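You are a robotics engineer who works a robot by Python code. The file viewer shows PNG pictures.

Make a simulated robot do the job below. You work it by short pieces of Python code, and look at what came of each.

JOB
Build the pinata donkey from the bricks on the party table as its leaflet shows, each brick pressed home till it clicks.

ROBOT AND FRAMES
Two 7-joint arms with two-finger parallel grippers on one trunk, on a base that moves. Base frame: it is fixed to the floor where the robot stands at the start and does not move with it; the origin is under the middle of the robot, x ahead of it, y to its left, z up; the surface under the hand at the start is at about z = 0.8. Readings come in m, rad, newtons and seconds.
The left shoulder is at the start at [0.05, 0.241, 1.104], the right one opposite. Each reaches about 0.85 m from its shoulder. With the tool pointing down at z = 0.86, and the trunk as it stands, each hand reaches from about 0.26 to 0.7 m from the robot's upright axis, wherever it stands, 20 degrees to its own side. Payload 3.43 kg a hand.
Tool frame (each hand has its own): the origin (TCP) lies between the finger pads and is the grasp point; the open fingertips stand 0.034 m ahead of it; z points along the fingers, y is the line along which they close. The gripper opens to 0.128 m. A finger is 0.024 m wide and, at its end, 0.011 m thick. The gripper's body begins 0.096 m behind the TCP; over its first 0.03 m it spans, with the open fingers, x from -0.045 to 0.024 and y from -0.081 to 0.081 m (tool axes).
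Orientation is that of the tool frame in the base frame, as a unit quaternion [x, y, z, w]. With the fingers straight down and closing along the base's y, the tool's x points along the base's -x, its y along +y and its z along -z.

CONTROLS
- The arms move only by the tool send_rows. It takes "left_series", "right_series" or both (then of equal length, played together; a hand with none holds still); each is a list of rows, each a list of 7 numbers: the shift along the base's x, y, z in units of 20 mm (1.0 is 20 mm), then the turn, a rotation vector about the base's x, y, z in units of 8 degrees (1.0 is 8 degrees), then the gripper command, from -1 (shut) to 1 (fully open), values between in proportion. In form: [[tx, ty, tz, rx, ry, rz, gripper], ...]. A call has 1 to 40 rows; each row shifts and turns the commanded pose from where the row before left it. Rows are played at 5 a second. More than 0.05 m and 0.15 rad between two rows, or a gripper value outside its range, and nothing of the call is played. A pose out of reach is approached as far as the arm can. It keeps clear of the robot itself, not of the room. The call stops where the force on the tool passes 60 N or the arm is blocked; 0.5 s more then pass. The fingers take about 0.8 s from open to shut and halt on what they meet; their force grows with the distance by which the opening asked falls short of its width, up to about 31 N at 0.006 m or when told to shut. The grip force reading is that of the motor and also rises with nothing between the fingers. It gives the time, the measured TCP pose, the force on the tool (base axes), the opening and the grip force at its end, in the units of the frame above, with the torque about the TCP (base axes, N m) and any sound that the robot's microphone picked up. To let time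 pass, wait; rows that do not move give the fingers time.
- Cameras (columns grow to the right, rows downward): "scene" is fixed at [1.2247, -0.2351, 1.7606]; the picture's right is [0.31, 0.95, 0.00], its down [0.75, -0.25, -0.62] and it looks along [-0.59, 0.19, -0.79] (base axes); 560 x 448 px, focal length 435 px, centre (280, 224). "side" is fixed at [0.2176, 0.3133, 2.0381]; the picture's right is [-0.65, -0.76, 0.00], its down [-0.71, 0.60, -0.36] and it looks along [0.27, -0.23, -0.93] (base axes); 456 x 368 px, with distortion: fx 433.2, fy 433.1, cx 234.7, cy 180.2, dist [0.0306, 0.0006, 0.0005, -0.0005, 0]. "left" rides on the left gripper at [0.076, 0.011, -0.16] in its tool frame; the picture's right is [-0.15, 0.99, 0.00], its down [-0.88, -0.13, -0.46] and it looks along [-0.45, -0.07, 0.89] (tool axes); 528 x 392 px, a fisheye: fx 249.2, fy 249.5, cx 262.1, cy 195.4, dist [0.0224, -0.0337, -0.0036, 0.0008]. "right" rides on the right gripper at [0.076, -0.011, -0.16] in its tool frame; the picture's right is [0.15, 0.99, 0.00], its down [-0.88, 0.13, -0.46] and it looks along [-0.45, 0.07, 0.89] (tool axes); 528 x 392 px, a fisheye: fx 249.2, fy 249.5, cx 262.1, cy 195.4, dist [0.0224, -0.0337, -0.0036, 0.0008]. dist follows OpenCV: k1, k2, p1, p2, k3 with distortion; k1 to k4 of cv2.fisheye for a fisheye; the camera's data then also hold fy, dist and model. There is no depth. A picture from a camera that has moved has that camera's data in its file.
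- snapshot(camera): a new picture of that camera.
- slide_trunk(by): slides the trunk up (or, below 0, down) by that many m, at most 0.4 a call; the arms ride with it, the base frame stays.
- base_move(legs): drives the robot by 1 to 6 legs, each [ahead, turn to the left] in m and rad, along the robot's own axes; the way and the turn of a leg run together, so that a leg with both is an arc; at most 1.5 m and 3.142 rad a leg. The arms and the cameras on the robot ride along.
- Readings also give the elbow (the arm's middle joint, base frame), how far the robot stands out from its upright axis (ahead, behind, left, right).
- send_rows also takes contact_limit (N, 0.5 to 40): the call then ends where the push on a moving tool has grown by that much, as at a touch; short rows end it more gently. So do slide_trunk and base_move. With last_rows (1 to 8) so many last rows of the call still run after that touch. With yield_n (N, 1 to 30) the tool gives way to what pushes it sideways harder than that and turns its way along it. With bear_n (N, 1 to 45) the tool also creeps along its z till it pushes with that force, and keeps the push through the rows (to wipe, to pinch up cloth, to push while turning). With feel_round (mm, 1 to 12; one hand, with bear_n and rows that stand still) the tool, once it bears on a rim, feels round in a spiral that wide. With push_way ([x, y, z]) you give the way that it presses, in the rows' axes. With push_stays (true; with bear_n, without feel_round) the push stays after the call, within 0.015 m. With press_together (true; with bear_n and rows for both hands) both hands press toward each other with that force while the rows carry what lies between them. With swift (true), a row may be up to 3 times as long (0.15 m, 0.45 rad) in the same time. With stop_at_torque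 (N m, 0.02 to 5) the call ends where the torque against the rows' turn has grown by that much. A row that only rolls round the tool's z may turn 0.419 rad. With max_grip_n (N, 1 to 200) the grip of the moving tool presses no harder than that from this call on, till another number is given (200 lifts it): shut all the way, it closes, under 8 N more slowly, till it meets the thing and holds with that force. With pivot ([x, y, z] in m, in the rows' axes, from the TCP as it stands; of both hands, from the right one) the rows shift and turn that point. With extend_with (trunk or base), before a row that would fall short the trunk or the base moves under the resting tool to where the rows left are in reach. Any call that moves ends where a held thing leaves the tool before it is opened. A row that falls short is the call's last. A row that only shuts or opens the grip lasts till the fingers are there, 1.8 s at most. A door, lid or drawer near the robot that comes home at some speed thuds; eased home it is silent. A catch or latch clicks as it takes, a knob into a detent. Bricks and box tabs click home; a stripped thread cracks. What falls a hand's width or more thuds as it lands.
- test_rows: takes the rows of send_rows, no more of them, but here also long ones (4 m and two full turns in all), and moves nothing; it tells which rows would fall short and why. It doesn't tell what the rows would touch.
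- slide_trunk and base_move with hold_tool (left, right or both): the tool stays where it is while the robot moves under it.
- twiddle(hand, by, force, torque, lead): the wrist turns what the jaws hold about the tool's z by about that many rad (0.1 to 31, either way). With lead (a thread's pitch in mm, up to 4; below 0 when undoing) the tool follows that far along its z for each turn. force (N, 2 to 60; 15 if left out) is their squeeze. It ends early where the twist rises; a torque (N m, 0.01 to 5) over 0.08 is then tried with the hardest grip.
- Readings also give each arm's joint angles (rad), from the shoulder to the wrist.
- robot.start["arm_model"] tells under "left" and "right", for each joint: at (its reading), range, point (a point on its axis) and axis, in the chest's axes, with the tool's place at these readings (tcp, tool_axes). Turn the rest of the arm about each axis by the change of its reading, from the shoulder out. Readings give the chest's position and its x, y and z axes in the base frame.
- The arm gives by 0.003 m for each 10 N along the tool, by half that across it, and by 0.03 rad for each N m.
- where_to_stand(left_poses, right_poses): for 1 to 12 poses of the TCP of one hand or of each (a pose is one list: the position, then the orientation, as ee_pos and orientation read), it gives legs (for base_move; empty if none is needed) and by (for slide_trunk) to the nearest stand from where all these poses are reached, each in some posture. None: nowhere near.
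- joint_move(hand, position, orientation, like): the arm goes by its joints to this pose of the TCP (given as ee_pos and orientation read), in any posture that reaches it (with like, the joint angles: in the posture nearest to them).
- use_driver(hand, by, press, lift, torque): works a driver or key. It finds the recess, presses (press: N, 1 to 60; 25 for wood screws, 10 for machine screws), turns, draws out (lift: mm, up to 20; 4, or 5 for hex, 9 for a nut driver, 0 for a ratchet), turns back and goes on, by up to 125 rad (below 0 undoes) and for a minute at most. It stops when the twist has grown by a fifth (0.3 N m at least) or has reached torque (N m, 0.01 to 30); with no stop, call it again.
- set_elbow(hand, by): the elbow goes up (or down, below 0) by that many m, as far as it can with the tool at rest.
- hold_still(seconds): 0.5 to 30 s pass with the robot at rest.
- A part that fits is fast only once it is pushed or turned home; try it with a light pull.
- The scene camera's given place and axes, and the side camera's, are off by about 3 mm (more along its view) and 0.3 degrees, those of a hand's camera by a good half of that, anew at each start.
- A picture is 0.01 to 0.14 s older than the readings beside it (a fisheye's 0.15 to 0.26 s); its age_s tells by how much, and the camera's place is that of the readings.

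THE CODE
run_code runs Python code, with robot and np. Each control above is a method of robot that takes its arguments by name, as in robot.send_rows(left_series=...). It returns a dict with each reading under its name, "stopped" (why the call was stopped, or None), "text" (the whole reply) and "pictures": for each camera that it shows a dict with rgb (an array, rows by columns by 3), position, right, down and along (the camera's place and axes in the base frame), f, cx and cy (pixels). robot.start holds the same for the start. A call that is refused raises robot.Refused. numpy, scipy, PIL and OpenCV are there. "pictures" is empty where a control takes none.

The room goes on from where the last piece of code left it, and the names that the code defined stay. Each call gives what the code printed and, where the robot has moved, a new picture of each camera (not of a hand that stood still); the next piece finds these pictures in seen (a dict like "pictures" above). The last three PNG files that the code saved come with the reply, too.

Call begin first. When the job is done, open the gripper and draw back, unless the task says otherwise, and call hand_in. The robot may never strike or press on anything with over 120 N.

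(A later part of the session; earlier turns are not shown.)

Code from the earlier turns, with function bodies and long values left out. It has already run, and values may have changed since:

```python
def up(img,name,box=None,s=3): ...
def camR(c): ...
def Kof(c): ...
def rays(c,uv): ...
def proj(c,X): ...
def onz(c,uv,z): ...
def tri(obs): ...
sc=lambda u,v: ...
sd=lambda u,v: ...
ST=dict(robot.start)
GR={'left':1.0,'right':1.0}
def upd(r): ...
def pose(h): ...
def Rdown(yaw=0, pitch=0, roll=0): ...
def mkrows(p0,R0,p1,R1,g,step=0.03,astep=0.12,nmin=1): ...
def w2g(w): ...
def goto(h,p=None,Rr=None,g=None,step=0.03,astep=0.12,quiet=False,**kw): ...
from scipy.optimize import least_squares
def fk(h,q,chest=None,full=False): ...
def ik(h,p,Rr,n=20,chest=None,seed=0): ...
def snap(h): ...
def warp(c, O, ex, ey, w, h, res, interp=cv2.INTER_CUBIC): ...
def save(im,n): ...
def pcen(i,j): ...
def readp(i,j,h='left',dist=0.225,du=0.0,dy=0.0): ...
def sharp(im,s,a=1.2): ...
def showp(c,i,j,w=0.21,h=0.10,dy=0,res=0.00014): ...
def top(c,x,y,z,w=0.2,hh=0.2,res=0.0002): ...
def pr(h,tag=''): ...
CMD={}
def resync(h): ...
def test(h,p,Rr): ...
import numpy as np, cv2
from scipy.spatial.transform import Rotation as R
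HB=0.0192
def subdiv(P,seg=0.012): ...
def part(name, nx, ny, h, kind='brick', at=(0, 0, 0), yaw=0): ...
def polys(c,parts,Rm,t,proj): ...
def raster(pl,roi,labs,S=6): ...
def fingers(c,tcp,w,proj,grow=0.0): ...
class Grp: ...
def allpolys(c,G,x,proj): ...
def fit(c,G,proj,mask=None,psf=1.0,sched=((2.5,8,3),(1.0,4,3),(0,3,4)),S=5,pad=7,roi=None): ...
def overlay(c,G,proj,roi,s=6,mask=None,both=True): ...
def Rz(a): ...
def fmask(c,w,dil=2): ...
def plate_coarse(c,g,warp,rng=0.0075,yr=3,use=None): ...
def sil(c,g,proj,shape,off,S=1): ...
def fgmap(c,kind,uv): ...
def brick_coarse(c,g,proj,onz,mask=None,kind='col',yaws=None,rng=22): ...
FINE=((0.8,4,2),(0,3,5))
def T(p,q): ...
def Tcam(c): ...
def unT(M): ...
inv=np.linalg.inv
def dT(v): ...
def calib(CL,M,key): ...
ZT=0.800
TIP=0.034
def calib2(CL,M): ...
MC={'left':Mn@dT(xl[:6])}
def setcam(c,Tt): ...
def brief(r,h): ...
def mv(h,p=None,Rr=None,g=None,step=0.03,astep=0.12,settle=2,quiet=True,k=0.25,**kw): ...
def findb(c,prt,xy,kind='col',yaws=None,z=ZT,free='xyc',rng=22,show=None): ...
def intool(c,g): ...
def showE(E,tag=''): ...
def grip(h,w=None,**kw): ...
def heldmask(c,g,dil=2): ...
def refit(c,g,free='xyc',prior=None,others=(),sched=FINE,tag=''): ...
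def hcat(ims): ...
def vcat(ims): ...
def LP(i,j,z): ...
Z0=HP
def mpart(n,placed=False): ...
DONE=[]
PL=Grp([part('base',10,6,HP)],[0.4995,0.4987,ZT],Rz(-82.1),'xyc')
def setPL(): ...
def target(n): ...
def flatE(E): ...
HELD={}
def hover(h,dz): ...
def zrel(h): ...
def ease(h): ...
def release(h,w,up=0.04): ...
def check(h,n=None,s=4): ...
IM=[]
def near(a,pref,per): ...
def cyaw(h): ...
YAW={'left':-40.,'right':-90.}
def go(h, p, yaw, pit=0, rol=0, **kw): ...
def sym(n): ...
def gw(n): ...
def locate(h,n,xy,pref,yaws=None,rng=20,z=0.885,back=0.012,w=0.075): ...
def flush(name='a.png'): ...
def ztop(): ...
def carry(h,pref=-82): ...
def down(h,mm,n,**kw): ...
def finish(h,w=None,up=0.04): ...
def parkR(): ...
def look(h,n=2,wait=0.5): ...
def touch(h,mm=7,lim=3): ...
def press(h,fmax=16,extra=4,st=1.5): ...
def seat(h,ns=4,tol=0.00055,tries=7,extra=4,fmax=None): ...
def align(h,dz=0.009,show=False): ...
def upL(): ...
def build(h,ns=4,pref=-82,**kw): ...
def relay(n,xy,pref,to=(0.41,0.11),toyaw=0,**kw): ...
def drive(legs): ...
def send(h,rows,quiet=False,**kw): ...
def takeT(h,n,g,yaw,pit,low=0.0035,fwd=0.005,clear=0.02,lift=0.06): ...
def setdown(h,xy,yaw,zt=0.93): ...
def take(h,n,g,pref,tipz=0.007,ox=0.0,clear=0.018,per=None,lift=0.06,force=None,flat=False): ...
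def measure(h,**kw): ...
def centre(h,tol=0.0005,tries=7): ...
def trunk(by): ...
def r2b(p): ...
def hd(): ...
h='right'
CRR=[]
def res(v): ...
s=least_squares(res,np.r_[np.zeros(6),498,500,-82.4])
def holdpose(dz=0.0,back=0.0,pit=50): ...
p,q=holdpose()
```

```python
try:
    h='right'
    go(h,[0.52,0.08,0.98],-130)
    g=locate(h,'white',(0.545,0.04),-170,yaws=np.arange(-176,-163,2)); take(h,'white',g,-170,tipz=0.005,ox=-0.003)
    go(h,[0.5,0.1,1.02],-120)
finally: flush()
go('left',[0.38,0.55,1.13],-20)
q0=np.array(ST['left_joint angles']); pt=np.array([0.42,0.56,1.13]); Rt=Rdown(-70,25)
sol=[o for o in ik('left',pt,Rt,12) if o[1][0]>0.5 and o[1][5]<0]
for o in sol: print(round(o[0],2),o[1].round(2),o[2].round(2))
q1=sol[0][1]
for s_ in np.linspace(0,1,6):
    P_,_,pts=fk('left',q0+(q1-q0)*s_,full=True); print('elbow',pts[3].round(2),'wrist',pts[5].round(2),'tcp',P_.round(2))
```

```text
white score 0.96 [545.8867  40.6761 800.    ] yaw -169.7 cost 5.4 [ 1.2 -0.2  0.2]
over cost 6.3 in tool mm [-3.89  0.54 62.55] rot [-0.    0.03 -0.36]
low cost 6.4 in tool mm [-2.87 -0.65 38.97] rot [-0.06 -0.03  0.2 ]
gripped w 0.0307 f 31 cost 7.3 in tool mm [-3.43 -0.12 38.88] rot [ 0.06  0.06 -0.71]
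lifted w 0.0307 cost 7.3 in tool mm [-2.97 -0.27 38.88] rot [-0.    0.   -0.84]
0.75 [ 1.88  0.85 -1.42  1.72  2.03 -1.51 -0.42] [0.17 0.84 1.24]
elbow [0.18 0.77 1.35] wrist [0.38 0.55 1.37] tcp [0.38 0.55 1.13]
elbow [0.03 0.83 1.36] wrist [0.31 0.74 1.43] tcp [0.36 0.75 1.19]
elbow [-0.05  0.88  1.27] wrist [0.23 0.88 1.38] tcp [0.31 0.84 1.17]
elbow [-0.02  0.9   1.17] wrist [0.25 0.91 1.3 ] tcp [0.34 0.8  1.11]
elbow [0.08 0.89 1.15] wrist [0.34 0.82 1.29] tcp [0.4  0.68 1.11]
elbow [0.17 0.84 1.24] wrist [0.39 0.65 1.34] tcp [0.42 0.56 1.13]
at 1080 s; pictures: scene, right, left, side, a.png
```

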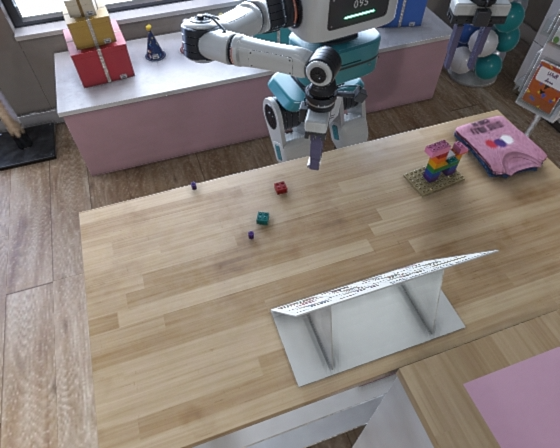

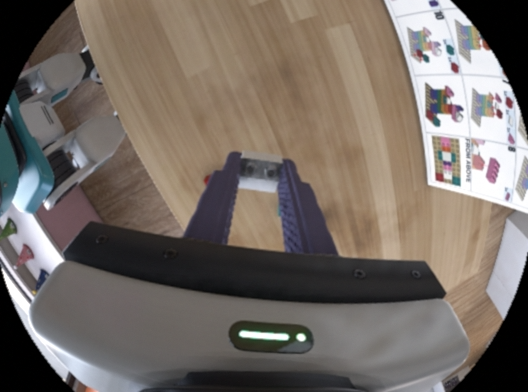

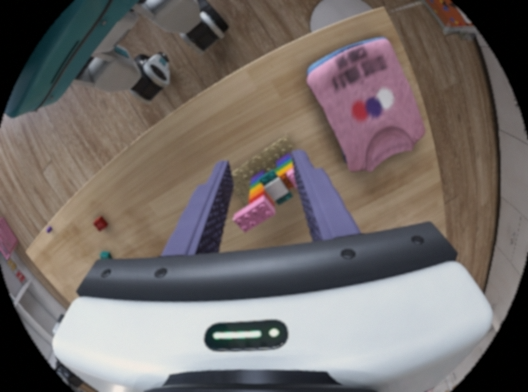

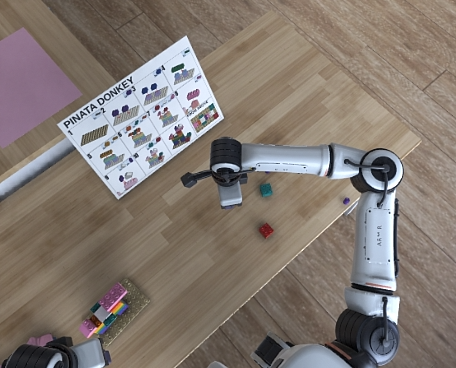

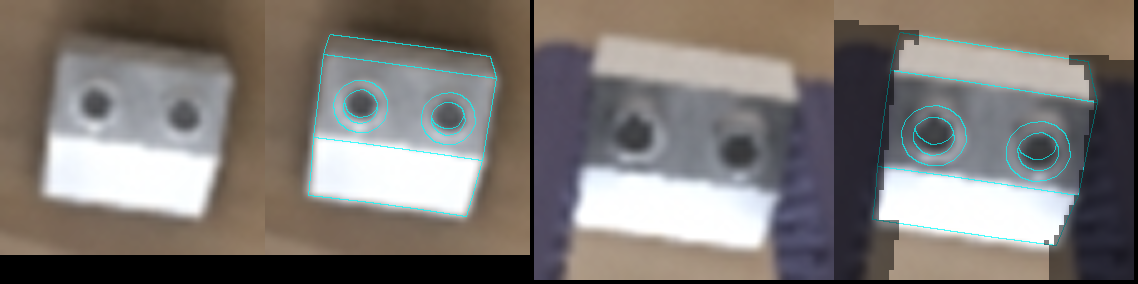

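```python
go('left',[0.42,0.58,1.08],-40,10)
r=upd(robot.set_elbow(hand='left',by=-0.2)); print(r['stopped'],r['left_elbow'],r['left_joint angles'],r['left_ee_pos'],r['text'][-200:])
p,q=holdpose(0.05,0.08); test('left',p,q)
p,q=holdpose(); test('left',p,q)
```

```text
None [0.1815, 0.8174, 1.2661] [-1.143, 2.372, 1.478, 1.784, 1.883, -1.534, 0.169] [0.4203, 0.5783, 1.0789]  [-0.0148, 0.3391, 0.156]
stands out: [0.533, 0.28, 0.506, 0.558]
chest position: [-0.0114, 0.3407, 1.1685]
chest axes: [[0.9877, 0.1564, 0.0], [-0.1564, 0.9877, 0.0], [0.0, 0.0, 1.0]]
stops so far: 1
every row is in reach
left hand would fall short: row 8 (row 8: joint 1, 5 at its end (1 is at the shoulder); short by 0.011 m and 0.07 rad; another posture of the arm reaches the last pose; with extend_with the robot looks for a place from which the rows are in reach)
at 1083 s; pictures: scene, left, side
```

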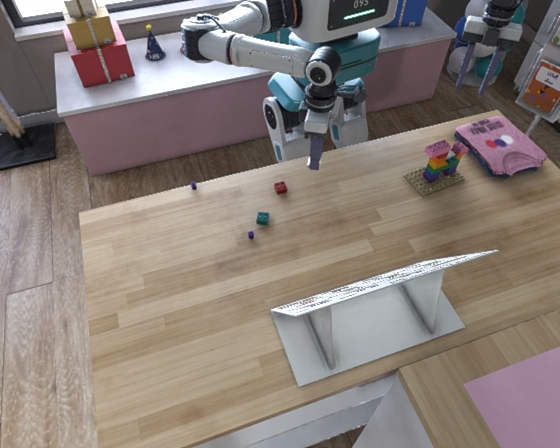

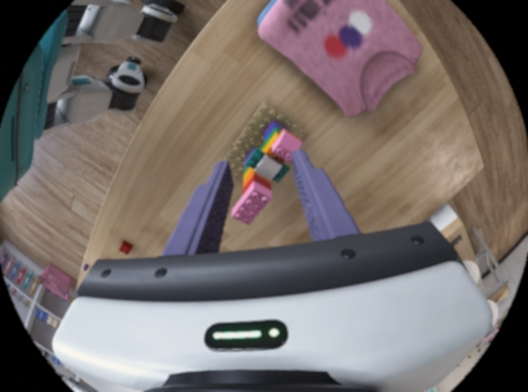

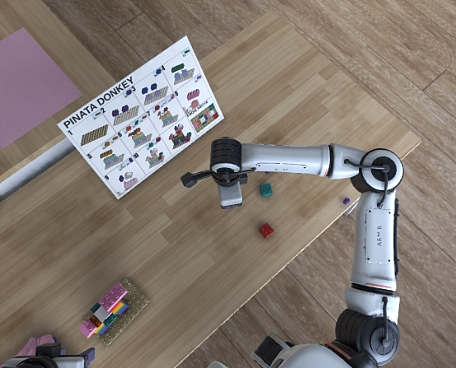

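```python
go('right',[0.48,-0.06,1.02],-120)
go('left',[0.40,0.43,1.13],-40,10)
pt=np.array([0.43,0.45,1.13]); Rt=Rdown(-50,15)
sol=[o for o in ik('left',pt,Rt,14) if o[1][0]>0.5 and o[1][5]<0 and o[1][1]>0]
for o in sol: print(round(o[0],2),o[1].round(2),o[2].round(2))
try:
    r=upd(robot.joint_move(hand='left',position=list(pt),orientation=list(Rt.as_quat()),like=[float(x) for x in sol[0][1]]))
    print(r['stopped'],r['left_elbow'],r['left_joint angles'],r['left_ee_pos'],r['text'][-100:]); CMD['left']=(pt,Rt); YAW['left']=-50
    p,q=holdpose(); test('left',p,q)
except robot.Refused as e: print('refused',e)
```

```text
>> left hand out of reach, approached as far as the arm can: row 4 (row 4: joint 1, 2 at its end (1 is at the shoulder); short by 0.022 m and 0.0 rad)
   meas-cmd mm [  9.8  71.7 -24. ] deg [ 0.08 -0.04  0.08]
Traceback (most recent call last):
  File "code62", line 3, in <module>
    go('left',[0.40,0.43,1.13],-40,10)
    ~~^^^^^^^^^^^^^^^^^^^^^^^^^^^^^^^^
  File "code25", line 10, in go
    for k in range(1,n+1): r=mv(h,p0+(p-p0)*k/n,Rdown(y0+(yaw-y0)*k/n,pit,rol),**kw)
                             ~~^^^^^^^^^^^^^^^^^^^^^^^^^^^^^^^^^^^^^^^^^^^^^^^^^^^^^
  File "code19", line 59, in mv
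    if big and 'contact_limit' not in kw and np.linalg.norm(e)>0.008: raise RuntimeError('short')
                                                                      ^^^^^^^^^^^^^^^^^^^^^^^^^^^
RuntimeError: short
at 1086 s; pictures: scene, right, left, side
```

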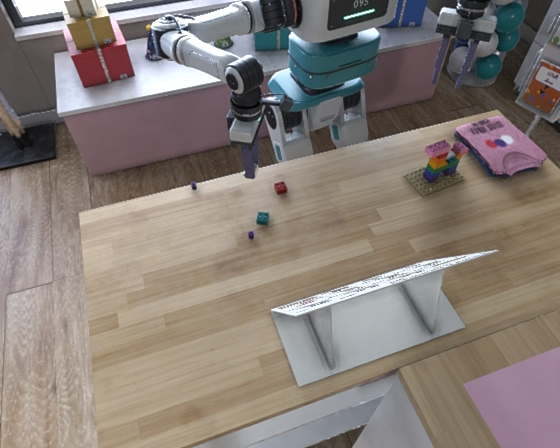

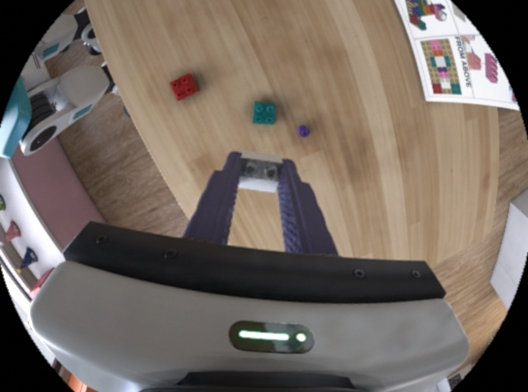

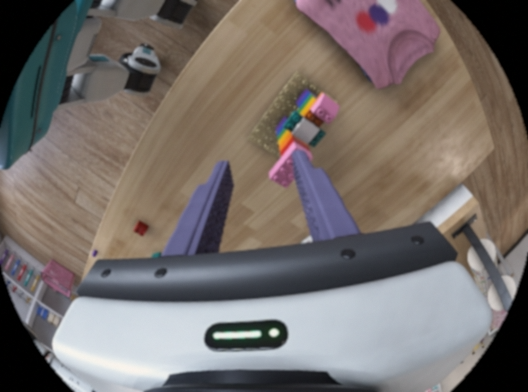

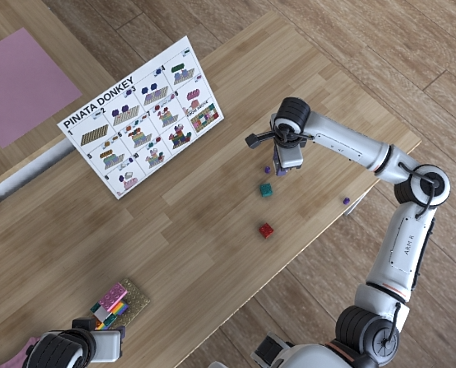

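```python
pt=np.array([0.42,0.46,1.12]); Rt=Rdown(-50,15)
sol=[o for o in ik('left',pt,Rt,14) if o[1][0]>0.5 and o[1][5]<0 and o[1][1]>0]
for o in sol: print(round(o[0],2),o[1].round(2),o[2].round(2))
try:
    r=upd(robot.joint_move(hand='left',position=list(pt),orientation=list(Rt.as_quat()),like=[float(x) for x in sol[0][1]]))
    print(r['stopped'],r['left_elbow'],r['left_joint angles'],r['left_ee_pos'],r['text'][-100:]); CMD['left']=(pt,Rt); YAW['left']=-50
    p,q=holdpose(); test('left',p,q)
except robot.Refused as e: print('refused',e)
```

```text
0.78 [ 1.92  0.51 -1.44  1.72  1.87 -1.56  0.24] [0.24 0.76 1.27]
refused it found no way there; nothing moved
at 1086 s; pictures: scene, side
```

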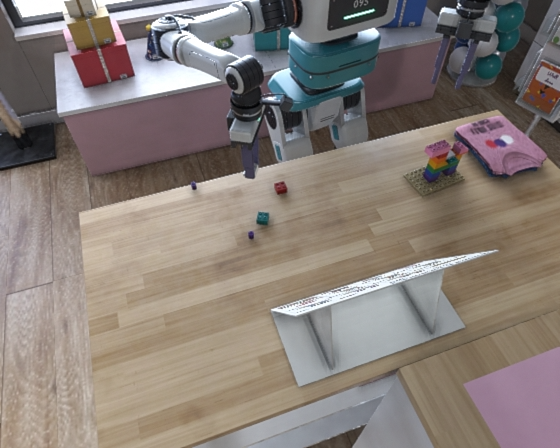

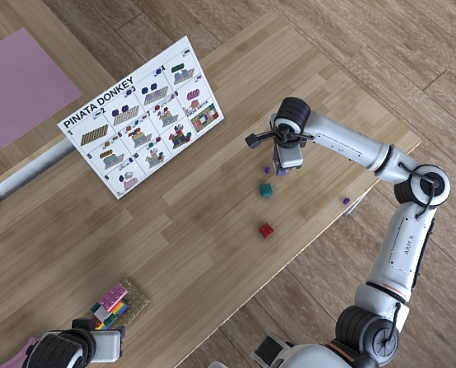

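```python
resync('left')
go('left',r2b([0.40,0.30,1.16]),hd(),0)
drive([[0,-0.85]])
pt=r2b([0.46,0.30,1.14]); Rt=Rdown(hd(),20)
try:
    r=upd(robot.joint_move(hand='left',position=list(pt),orientation=list(Rt.as_quat()),like=[1.8,0.7,-1.3,1.7,1.5,-1.7,0.8]))
    print(r['stopped'],r['left_elbow'],r['left_joint angles'],r['left_ee_pos']); CMD['left']=(pt,Rt); YAW['left']=hd()
    go('left',r2b([0.46,0.17,1.08]),hd()-50,15); print(ST['left_joint angles'])
    drive([[0,0.85]])
    p,q=holdpose(); test('left',p,q)
except robot.Refused as e: print('refused',e)
```

```text
base [-0.0096, 0.3416, -0.689] None [0.489, 0.28, 0.558, 0.595]
left t 1091.5 p [0.4825 0.3199 1.1601] rpy [ -0.4  -0.  -39.7] F [0.4, -1.1, -0.2] T [0.02, -0.01, 0.04] w 0.0502 gf 0.0 
right t 1091.5 p [ 0.0122 -0.2949  1.0212] rpy [   0.     0.  -168.6] F [0.4, -0.4, -0.2] T [0.0, 0.0, 0.03] w 0.0307 gf 30.8 
None [0.4715, 0.5883, 1.2116] [1.761, 1.056, -1.154, 1.906, 1.588, -1.864, 0.834] [0.5364, 0.28, 1.1403]
[1.649, 0.82, -1.199, 1.861, 1.7, -1.71, 0.197]
base [-0.0112, 0.3388, 0.153] None [0.507, 0.28, 0.525, 0.595]
left t 1102.3 p [0.4163 0.5807 1.08  ] rpy [  0.1 -14.9 -41.1] F [1.0, 0.0, 0.1] T [0.0, 0.02, 0.01] w 0.0502 gf 0.0 
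right t 1102.3 p [ 0.4778 -0.065   1.0205] rpy [  -0.1   -0.1 -120.4] F [0.2, 0.8, 0.7] T [-0.01, -0.03, 0.0] w 0.0307 gf 30.8 
every row is in reach
at 1102 s; pictures: scene, right, left, side
```

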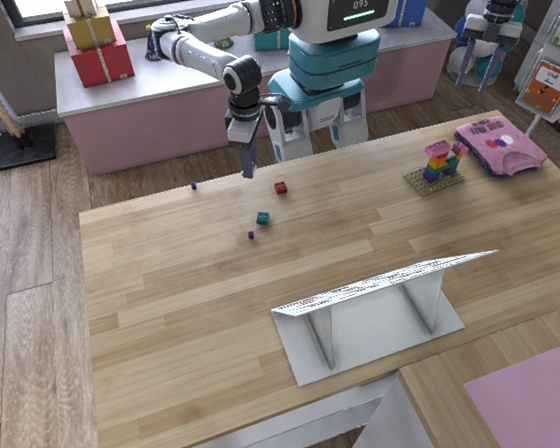

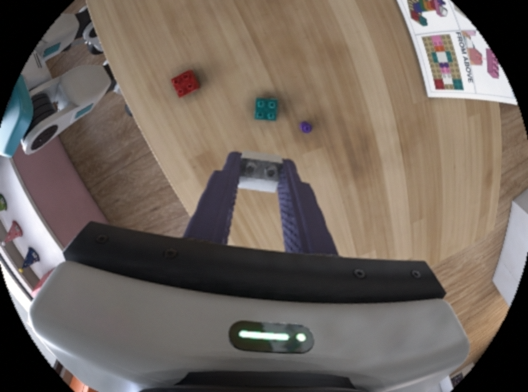

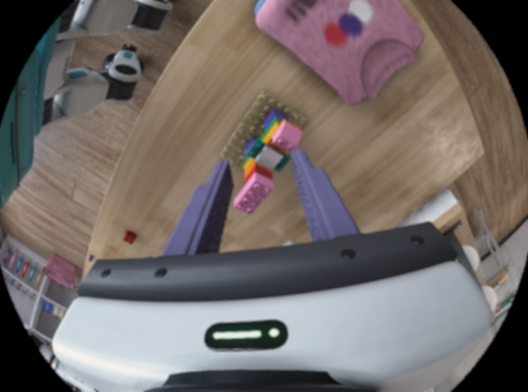

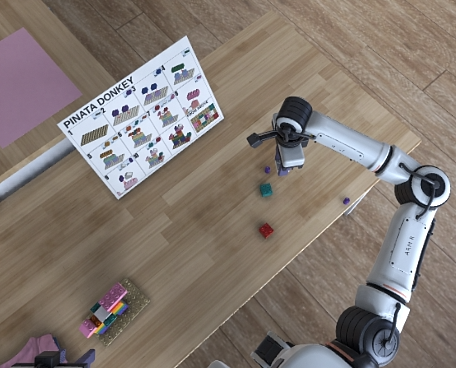

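```python
_fmask=fmask
def fmask(c,w,dil=2):
    m=_fmask(c,w,dil); o='left' if c['hand']=='right' else 'right'
    p,q=pose(o)
    if np.linalg.norm(p-c['tcp'][0])<0.3:
        hulls=fingers(c,(p,q),ST[o+'_width'],proj,0.003)
        B=np.array([[x,y,z] for x in(-0.05,0.03) for y in np.linspace(-0.085,0.085,5) for z in(-0.092,-0.14)])
        uv=proj(c,q.apply(B)+p); uv=uv[uv[:,0]>-5000]
        if len(uv)>2: hulls.append(cv2.convexHull(uv.astype(np.float32))[:,0])
        for Pp in hulls:
            if Pp.min()>-5000: cv2.fillPoly(m,[np.round(Pp).astype(np.int32)],0)
    return m
try:
    p,q=holdpose(0.05,0.11); go('left',p,PL.yaw(),50,g=w2g(0.005)); print(ST['left_joint angles'],ST['left_elbow'])
    h='right'
    carry(h,-82); align(h,show=True); print(ST['right_joint angles'])
    ok=centre(h,tol=0.00045); print(ok,zrel(h))
finally: flush()
```

```text
[1.227, 0.871, -0.969, 1.337, 2.086, -1.489, -1.147] [0.1693, 0.8418, 1.1048]
plate [497.5 500.4 800.1] yaw -82.39 cost 6.0 | to go mm [-1.2   1.22 -8.77] yaw 0.31 held shift [-0.27 -0.11 -0.18]
[1.794, -0.051, -1.754, 0.981, -1.274, 1.541, -0.55]
plate [498.1 500.6 800.2] yaw -82.59 cost 6.4 | to go mm [-0.36  0.29 -3.72] yaw -0.41 
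plate [497.6 500.3 800. ] yaw -82.63 cost 6.1 | to go mm [-0.29  0.22 -3.19] yaw -0.42 
True 3.22749100588815
at 1119 s; pictures: scene, right, left, side, a.png
```

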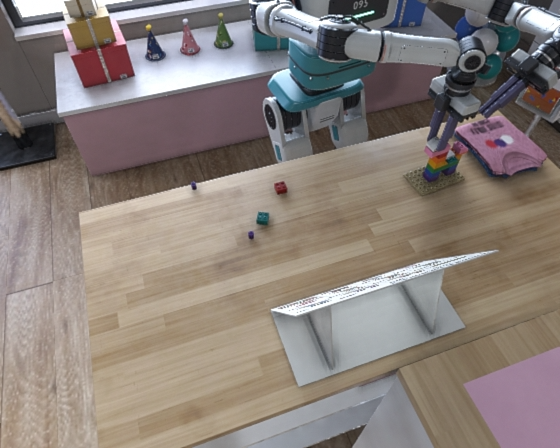

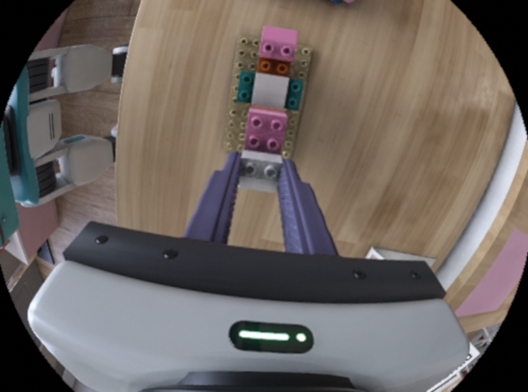

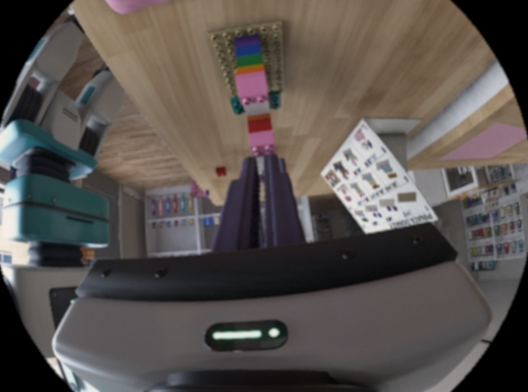

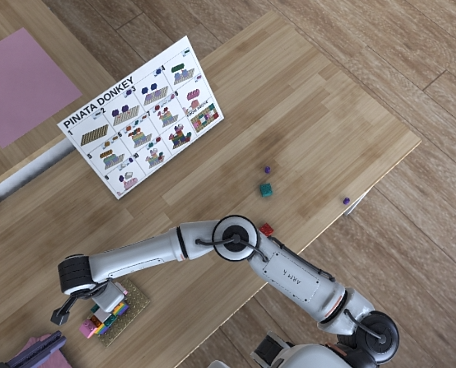

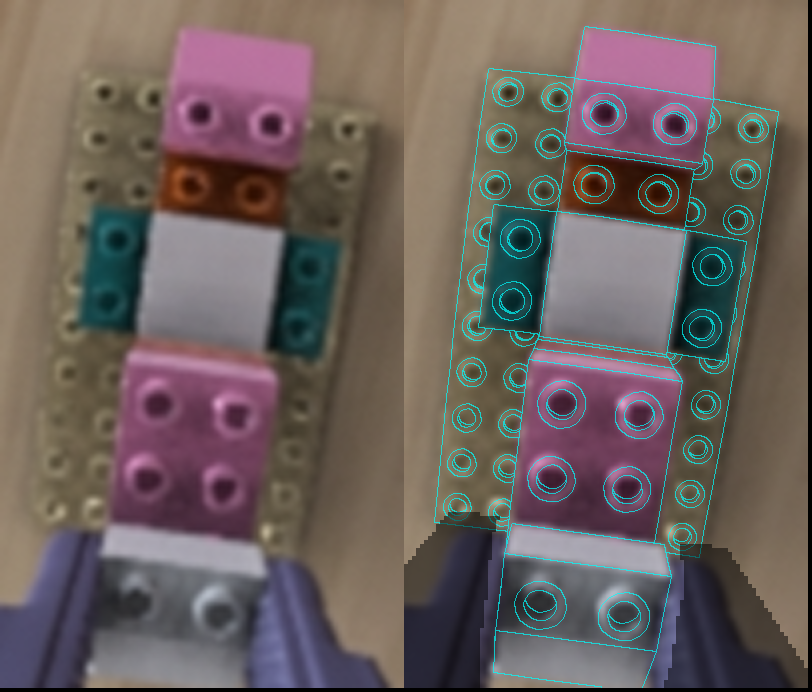

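```python
p,q=holdpose(0.015,0.03); r=mv('left',p,q,step=0.01,contact_limit=3); print(r['stopped'])
p,q=holdpose(0.006,0.0); r=mv('left',p,q,step=0.005,contact_limit=3); print(r['stopped'])
cl=look('left'); cr=look('right')
g=Grp(PL.parts,PL.t,PL.R)
save(hcat([overlay(cl,[g],proj,(200,60,320,200),5,both=False),overlay(cr,[g],proj,(205,60,325,200),5,both=False)]),'a.png')
brief(ST,'left'); brief(ST,'right')
```

```text
None
None
left t 1126.3 p [0.4941 0.5109 0.9807] rpy [  0.  -50.3 -82.6] F [0.6, -0.7, -0.3] T [0.0, -0.03, -0.01] w 0.0053 gf 0.1 
right t 1126.3 p [0.5036 0.456  0.9829] rpy [ -0.2  -0.1 -82.1] F [0.8, 0.9, 0.5] T [-0.03, 0.0, -0.01] w 0.0307 gf 30.9
at 1126 s; pictures: scene, left, side, a.png
```

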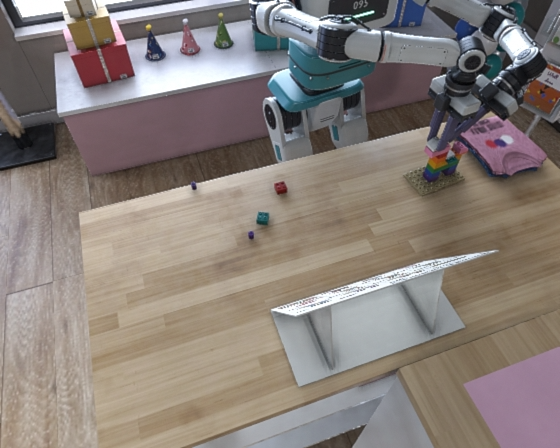

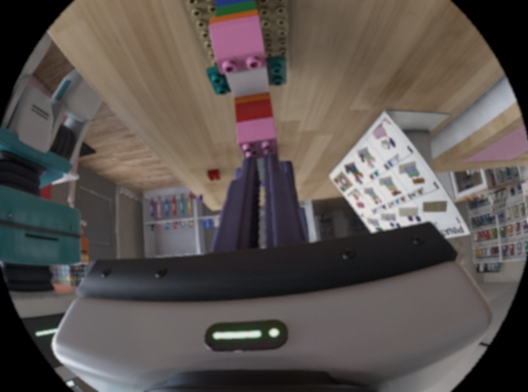

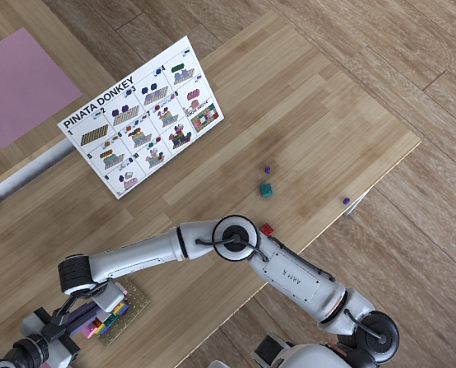

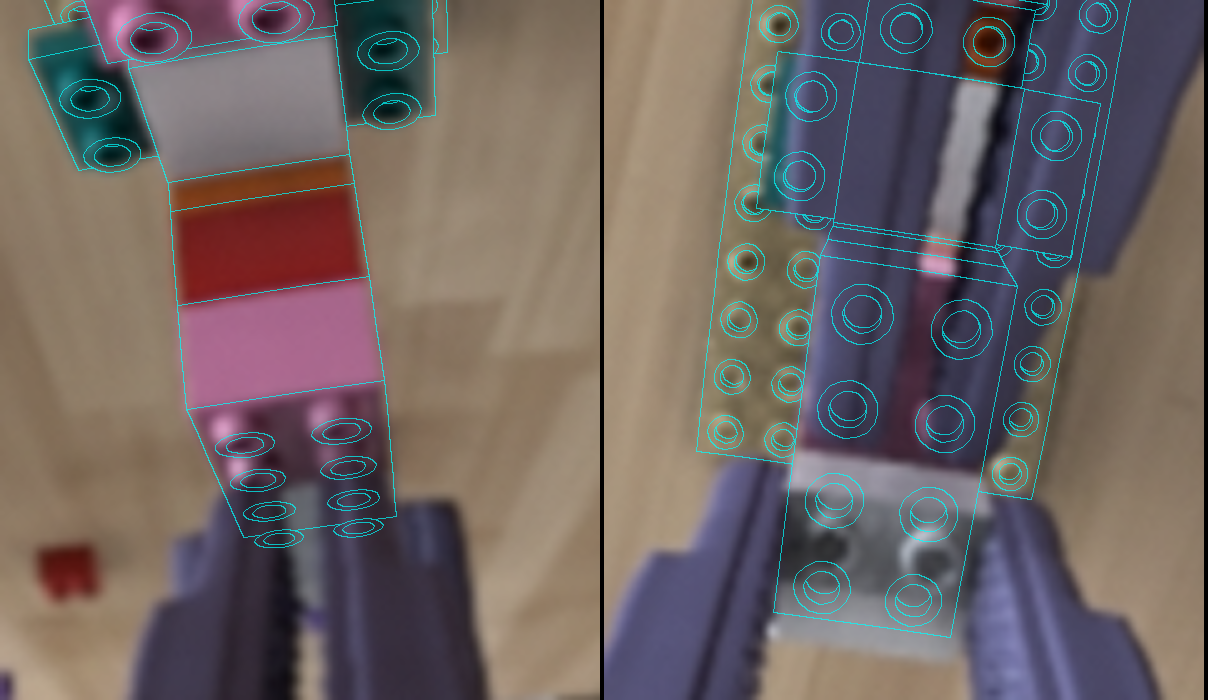

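```python
def force_to(h,Fz,n=14,tol=1.0):
    for k in range(n):
        F=np.array(ST[h+'_force']); e=Fz-F[2]
        if abs(e)<tol and np.hypot(*F[:2])<1.2: break
        d=np.r_[np.clip(F[:2]*0.15,-0.4,0.4),-np.clip(e*0.3,-1.0,1.0)]/20
        r=send(h,[list(d)+[0,0,0,GR[h]]]+[[0]*6+[GR[h]]]*4,quiet=True); print('  ',h,r[h+'_force'],'other',r[('right' if h=='left' else 'left')+'_force'])
r=touch('left',10,2.5); print(r['stopped'] is not None,pose('left')[0][2]-holdpose()[0][2])
upd(robot.hold_still(seconds=0.6))
force_to('left',10)
print(zrel('right'))
```

```text
True 0.0007526879532298025
   left [0.3, 0.5, 2.3] other [0.1, 0.5, -0.2]
   left [-0.7, 0.5, 3.7] other [0.7, -1.0, 0.2]
   left [-1.2, 0.8, 5.4] other [-0.1, 0.4, -0.2]
   left [0.5, 0.3, 7.4] other [-0.1, 1.6, -0.7]
   left [0.2, -0.5, 8.5] other [-0.3, 2.0, 0.1]
   left [0.0, -1.2, 8.3] other [0.6, 0.7, 0.0]
   left [0.6, 1.0, 10.8] other [0.2, 1.3, -1.0]
3.427762989969829
at 1138 s; pictures: scene, left, side
```

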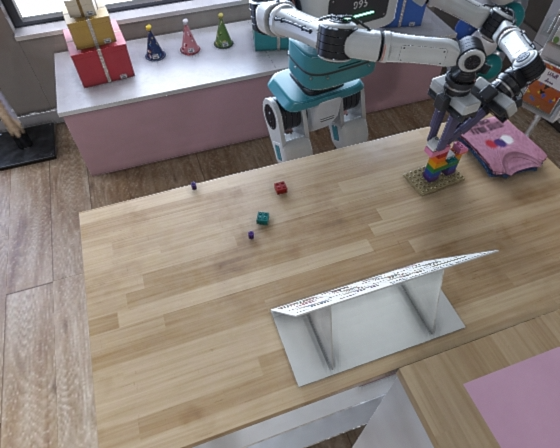

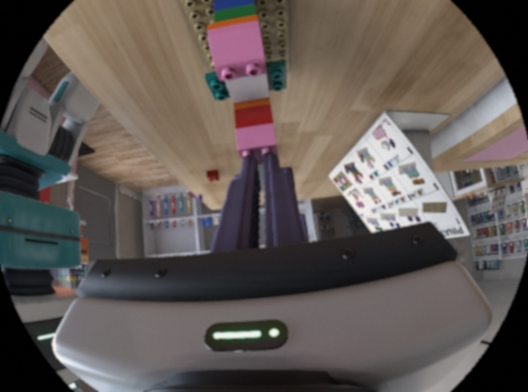

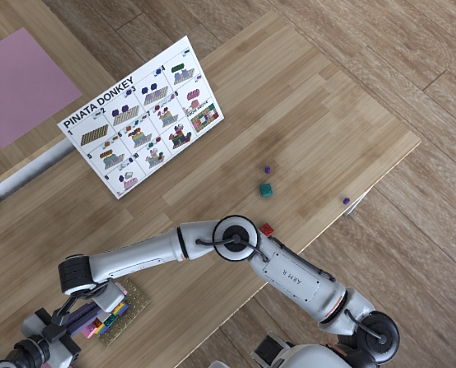

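```python
h='right'; heard=False
for k in range(14):
    r=send(h,[[0,0,-0.05,0,0,0,-1]]+[[0]*6+[-1]]*3,quiet=True); heard='click' in r['text']
    print('z %.1f'%zrel(h),'R',r['right_force'],'L',r['left_force'])
    if heard or r['right_force'][2]>14.5 or r['left_force'][2]<6 or zrel(h)<-2: break
print(heard)
```

```text
z 3.3 R [0.8, 0.2, 1.3] L [-0.4, 0.3, 9.5]
z 3.3 R [1.3, 0.2, 2.9] L [0.4, 0.0, 9.8]
z 3.3 R [1.5, 0.4, 5.2] L [-0.5, -0.2, 9.4]
z 3.2 R [1.5, 0.8, 6.9] L [0.4, 0.9, 9.0]
z 3.0 R [1.3, -1.6, 8.8] L [0.1, 0.8, 9.2]
z 3.9 R [1.1, -1.1, 9.5] L [0.3, 1.0, 9.3]
z 3.9 R [0.7, -0.5, 10.8] L [-0.4, 0.2, 8.6]
z 0.1 R [0.4, -1.4, 8.5] L [0.0, 1.2, 9.0]
   >> heard: click
z -0.4 R [1.7, -0.3, 9.8] L [0.2, 0.5, 8.4]
True
at 1146 s; pictures: scene, right, side
```

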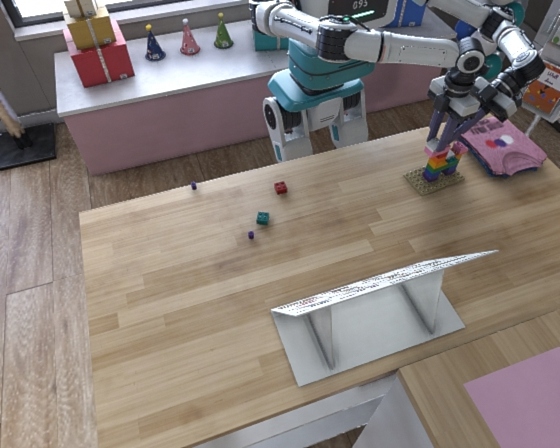

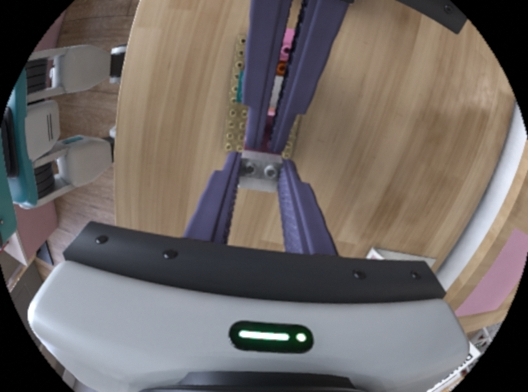

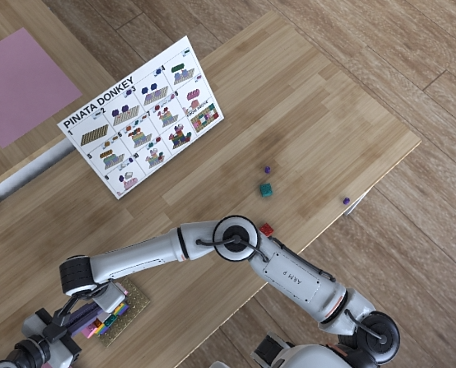

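```python
try:
    send(h,[[0,0,-0.05,0,0,0,-1]]+[[0]*6+[-1]]*3)
    force_to('right',0.5,tol=1.2)
    send(h,[[0]*6+[w2g(0.05)]]*3,quiet=True)
    force_to('left',1.0,tol=1.2)
    mv('left',CMD['left'][0]+[0,0,0.008],step=0.003); resync('left')
    p,q=holdpose(0.05,0.12); mv('left',p,q,step=0.012)
    resync(h); mv(h,CMD[h][0]+[0,0,0.04],Rdown(PL.yaw()),step=0.008)
    DONE.append('white'); HELD.pop(h); IM.append(check(h,'white'))
    cl=look('left'); IM.append(overlay(cl,[Grp(PL.parts,PL.t,PL.R)],proj,(200,10,310,170),3))
finally: flush()
```

```text
right t 1147.0 p [0.5037 0.4554 0.9795] rpy [ -0.   -0.2 -82.1] F [-0.2, 0.6, 12.5] T [-0.07, -0.02, -0.01] w 0.0307 gf 31.4 
   right [1.1, -0.4, 10.0] other [0.3, 0.4, 9.0]
   right [-0.7, 0.5, 8.9] other [-0.4, -0.3, 8.4]
   right [-0.5, 1.0, 7.4] other [0.3, 0.2, 8.5]
   right [1.1, 0.0, 5.9] other [0.1, -0.5, 9.1]
   right [1.2, 0.3, 3.2] other [0.6, 0.6, 8.1]
   right [0.3, 0.8, 1.5] other [-0.3, -0.3, 9.3]
   left [0.7, 0.3, 7.7] other [-0.2, 0.0, -0.1]
   left [0.0, 0.0, 7.1] other [0.1, -0.2, 0.6]
   left [-0.1, -0.8, 5.3] other [0.8, 0.2, -0.5]
   left [0.7, -0.1, 3.9] other [0.4, 0.4, -0.4]
   left [-0.1, -1.2, 3.1] other [0.2, 0.0, 0.3]
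   left [0.4, -0.3, 3.8] other [-1.0, -0.3, -0.2]
   left [0.8, 0.0, -0.2] other [0.2, 0.0, -0.1]
   left [0.5, -0.2, 0.8] other [0.2, 0.4, 0.0]
plate [497.  500.  800.3] yaw -82.66 cost 6.1
white off [-0.01 -0.07  0.06]
at 1170 s; pictures: scene, right, left, side, a.png
```

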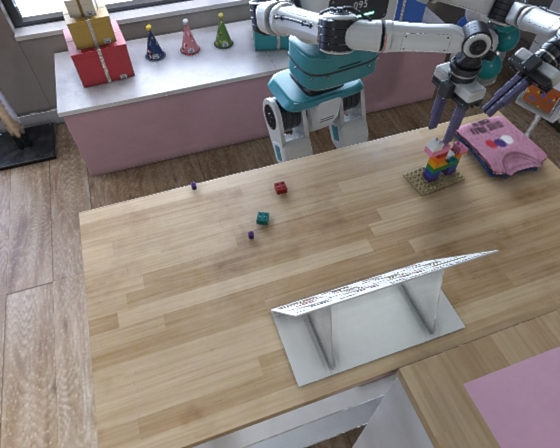

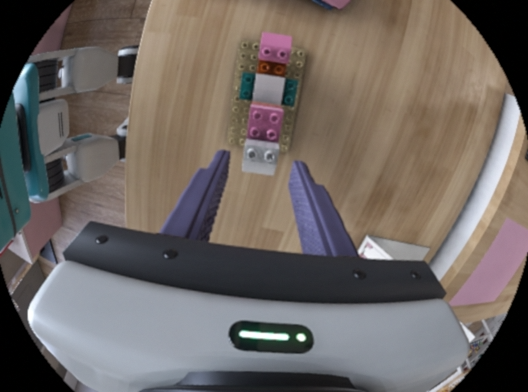

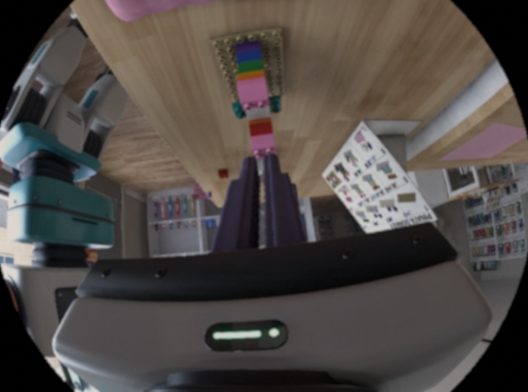

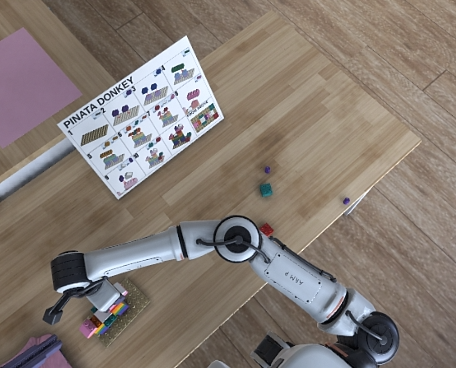

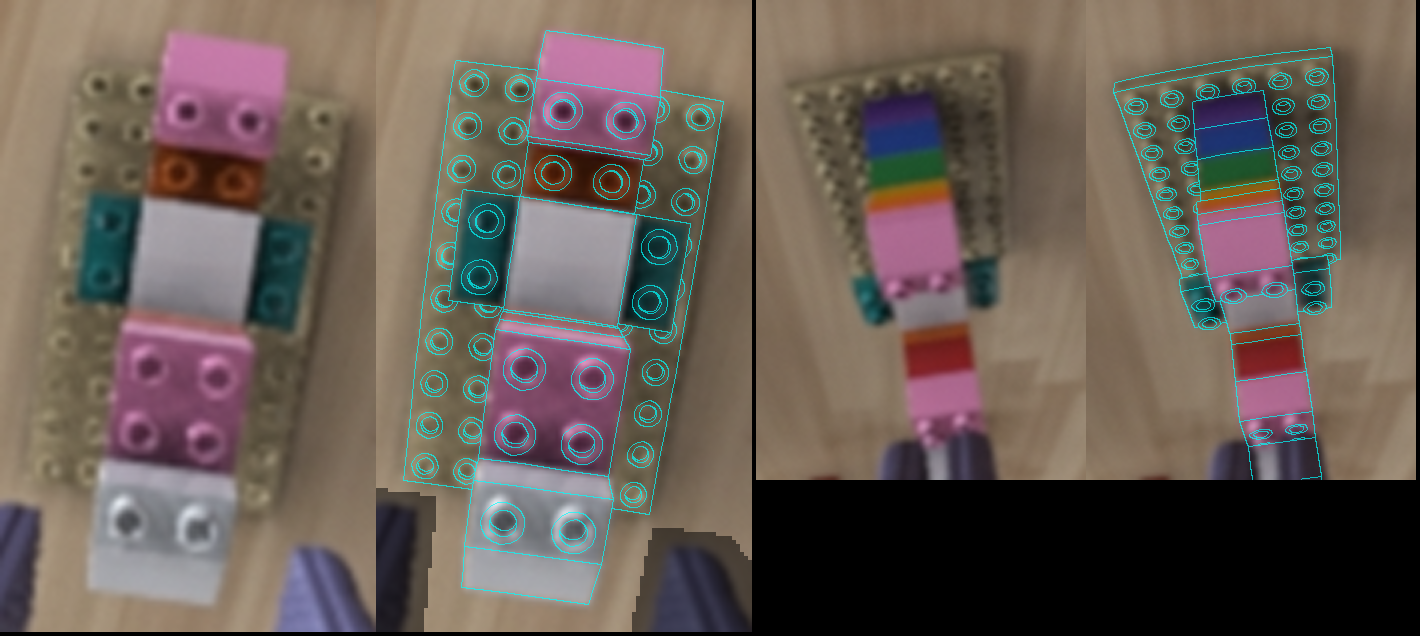

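```python
ct=dict(cl); Tc=MC['left']; ct['position']=Tc[:3,3]; ct['right'],ct['down'],ct['along']=Tc[:3,0],Tc[:3,1],Tc[:3,2]
for uv in [(603,126),(650,240),(698,240),(237,178),(188,305),(148,314)]:
    d=rays(ct,[(190+(uv[0]+.5)/6-.5,130+(uv[1]+.5)/6-.5)])[0]; t=(0.012-Tc[0,3])/d[0]; X=Tc[:3,3]+t*d; print('thick %.1f, above tip %.1f'%((abs(X[1])-0.0295/2)*1000,(TIP-X[2])*1000))
try:
    go('left',[0.43,0.68,1.06],-70,35)
    h='right'; go(h,[0.49,0.25,1.04],-82); go(h,[0.52,-0.05,0.98],-130)
    g=locate(h,'earB',(0.541,-0.091),-130,rng=14); take(h,'earB',g,-130,tipz=0.007,clear=0.016)
finally: flush()
```

```text
thick 10.4, above tip 0.9
thick 11.0, above tip 43.5
thick 16.0, above tip 45.2
thick 10.1, above tip 0.7
thick 10.4, above tip 43.7
thick 14.9, above tip 44.6
earB score 0.78 [540.3688 -89.6506 800.    ] yaw 0.0 cost 4.4 [-0.3 -0. ]
over cost 4.4 in tool mm [ 0.35  1.18 62.41] rot [ 0.16  0.08 -0.31]
low cost 3.7 in tool mm [ 0.89 -1.48 40.94] rot [ 0.07  0.04 -0.  ]
gripped w 0.0144 f 31 cost 4.1 in tool mm [-0.07  0.01 40.86] rot [0.07 0.08 0.05]
lifted w 0.0144 cost 5.6 in tool mm [-0.06  0.07 40.86] rot [-0.  0.  0.]
at 1188 s; pictures: scene, right, left, side, a.png
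```

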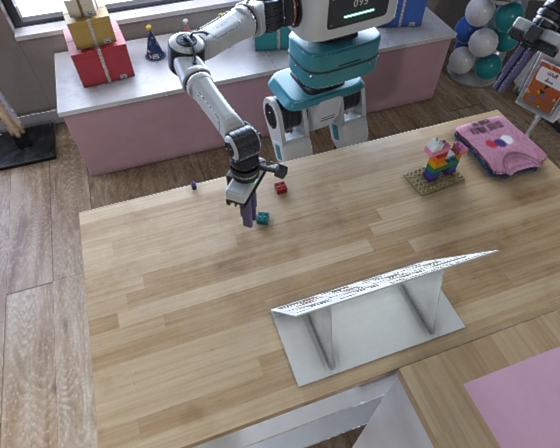

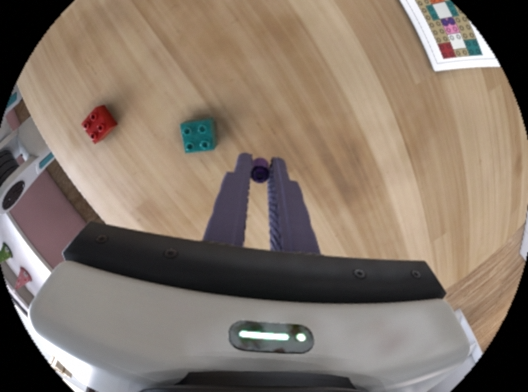

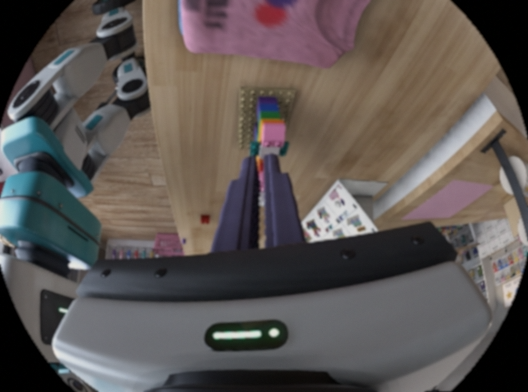

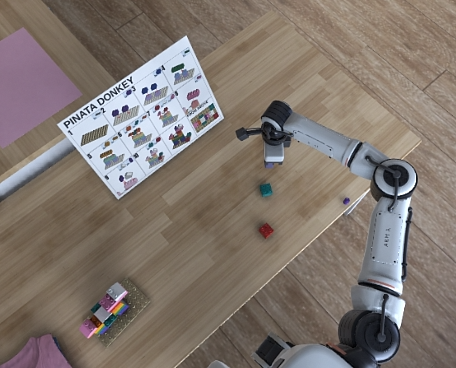

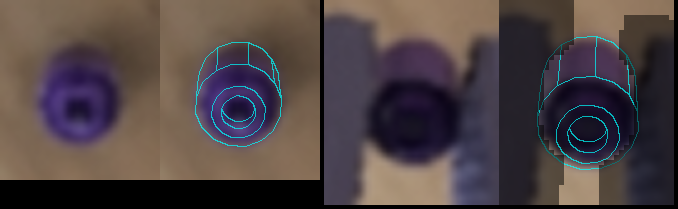

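```python
def buildear(h):
    go(h,[0.5,0.1,1.04],-80)
    carry(h,7.4); align(h,show=True); ok=seat(h,1,fmax=8,extra=2.5); print('CLICKED' if ok else 'NOT SEATED',zrel(h),ST[h+'_force'])
    return ok
try:
    ok=buildear(h)
    if ok: finish(h,w=0.0205,up=0.045)
finally: flush()
```

```text
plate [496.8 500.1 800.3] yaw -82.59 cost 6.4 | to go mm [ -1.12   0.01 -27.77] yaw 0.00 
plate [496.6 500.1 800.2] yaw -82.58 cost 6.0 | to go mm [-0.45  0.18 -8.18] yaw 0.00 held shift [0.02 0.03]
plate [496.6 500.4 800.4] yaw -82.60 cost 6.7 | to go mm [-0.09  0.11 -2.37] yaw 0.00 
   >> heard: click
   press z/F 2.7/2 1.2/3 0.6/4 0.6/9 | F [-1.3, 0.2, 8.6] T [-0.05, 0.04, 0.0]
CLICKED 0.6400833294052388 [-1.3, 0.2, 8.6]
plate [497.9 499.  800.3] yaw -82.89 cost 6.3
earB off [-0.06  0.1  -0.18]
at 1211 s; pictures: scene, right, side, a.png
```

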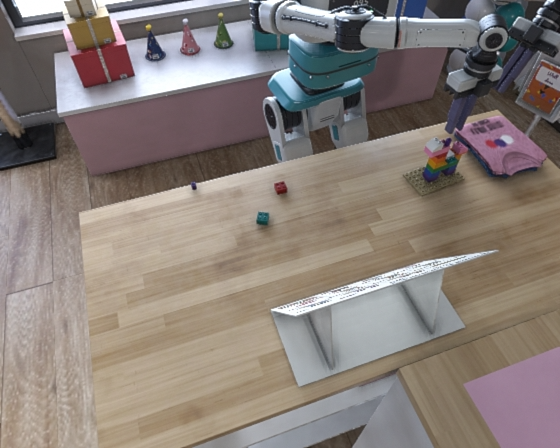

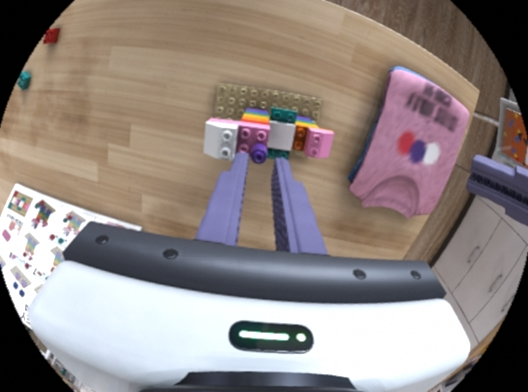

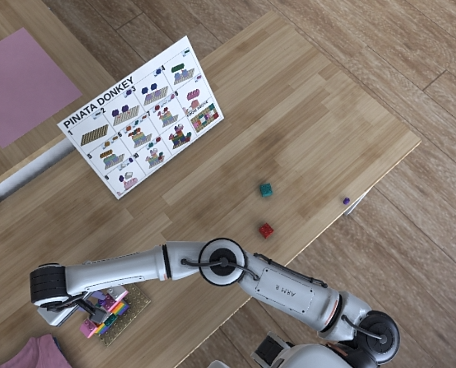

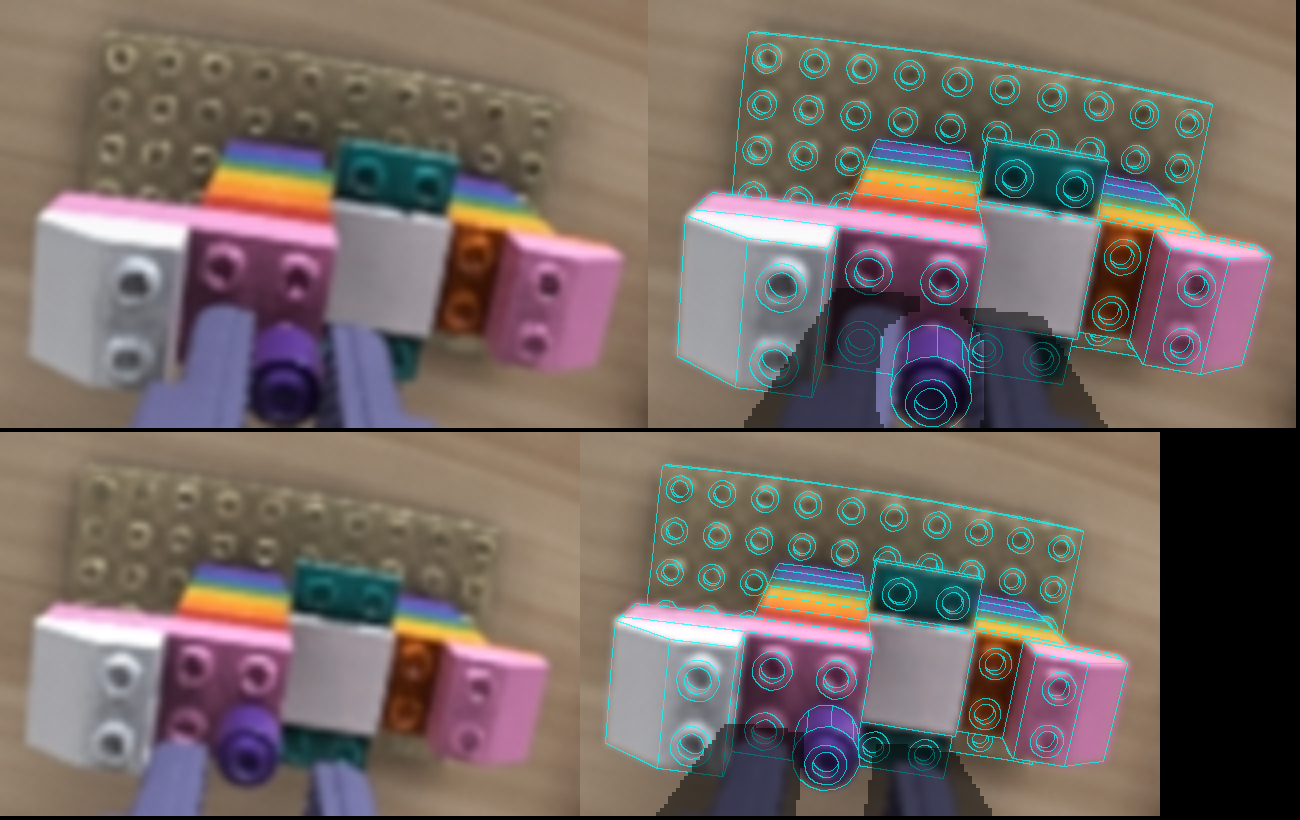

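```python
try:
    h='right'; go(h,CMD[h][0]+[0,0,0.015],YAW[h]); go(h,[0.48,0.2,1.04],-60); go(h,[0.38,-0.12,0.98],-170)
    g=locate(h,'earA',(0.309,-0.203),-180,rng=14,back=-0.02); print(g.t)
    IM.append(top(g.c,0.32,-0.203,0.8,0.08,0.08,0.0003))
finally: flush()
```

```text
earA score 0.59 [ 312.9778 -201.0075  800.    ] yaw 0.0 cost 8.9 [ 1.  -0.5]
[ 0.313 -0.201  0.8  ]
at 1221 s; pictures: scene, right, side, a.png
```

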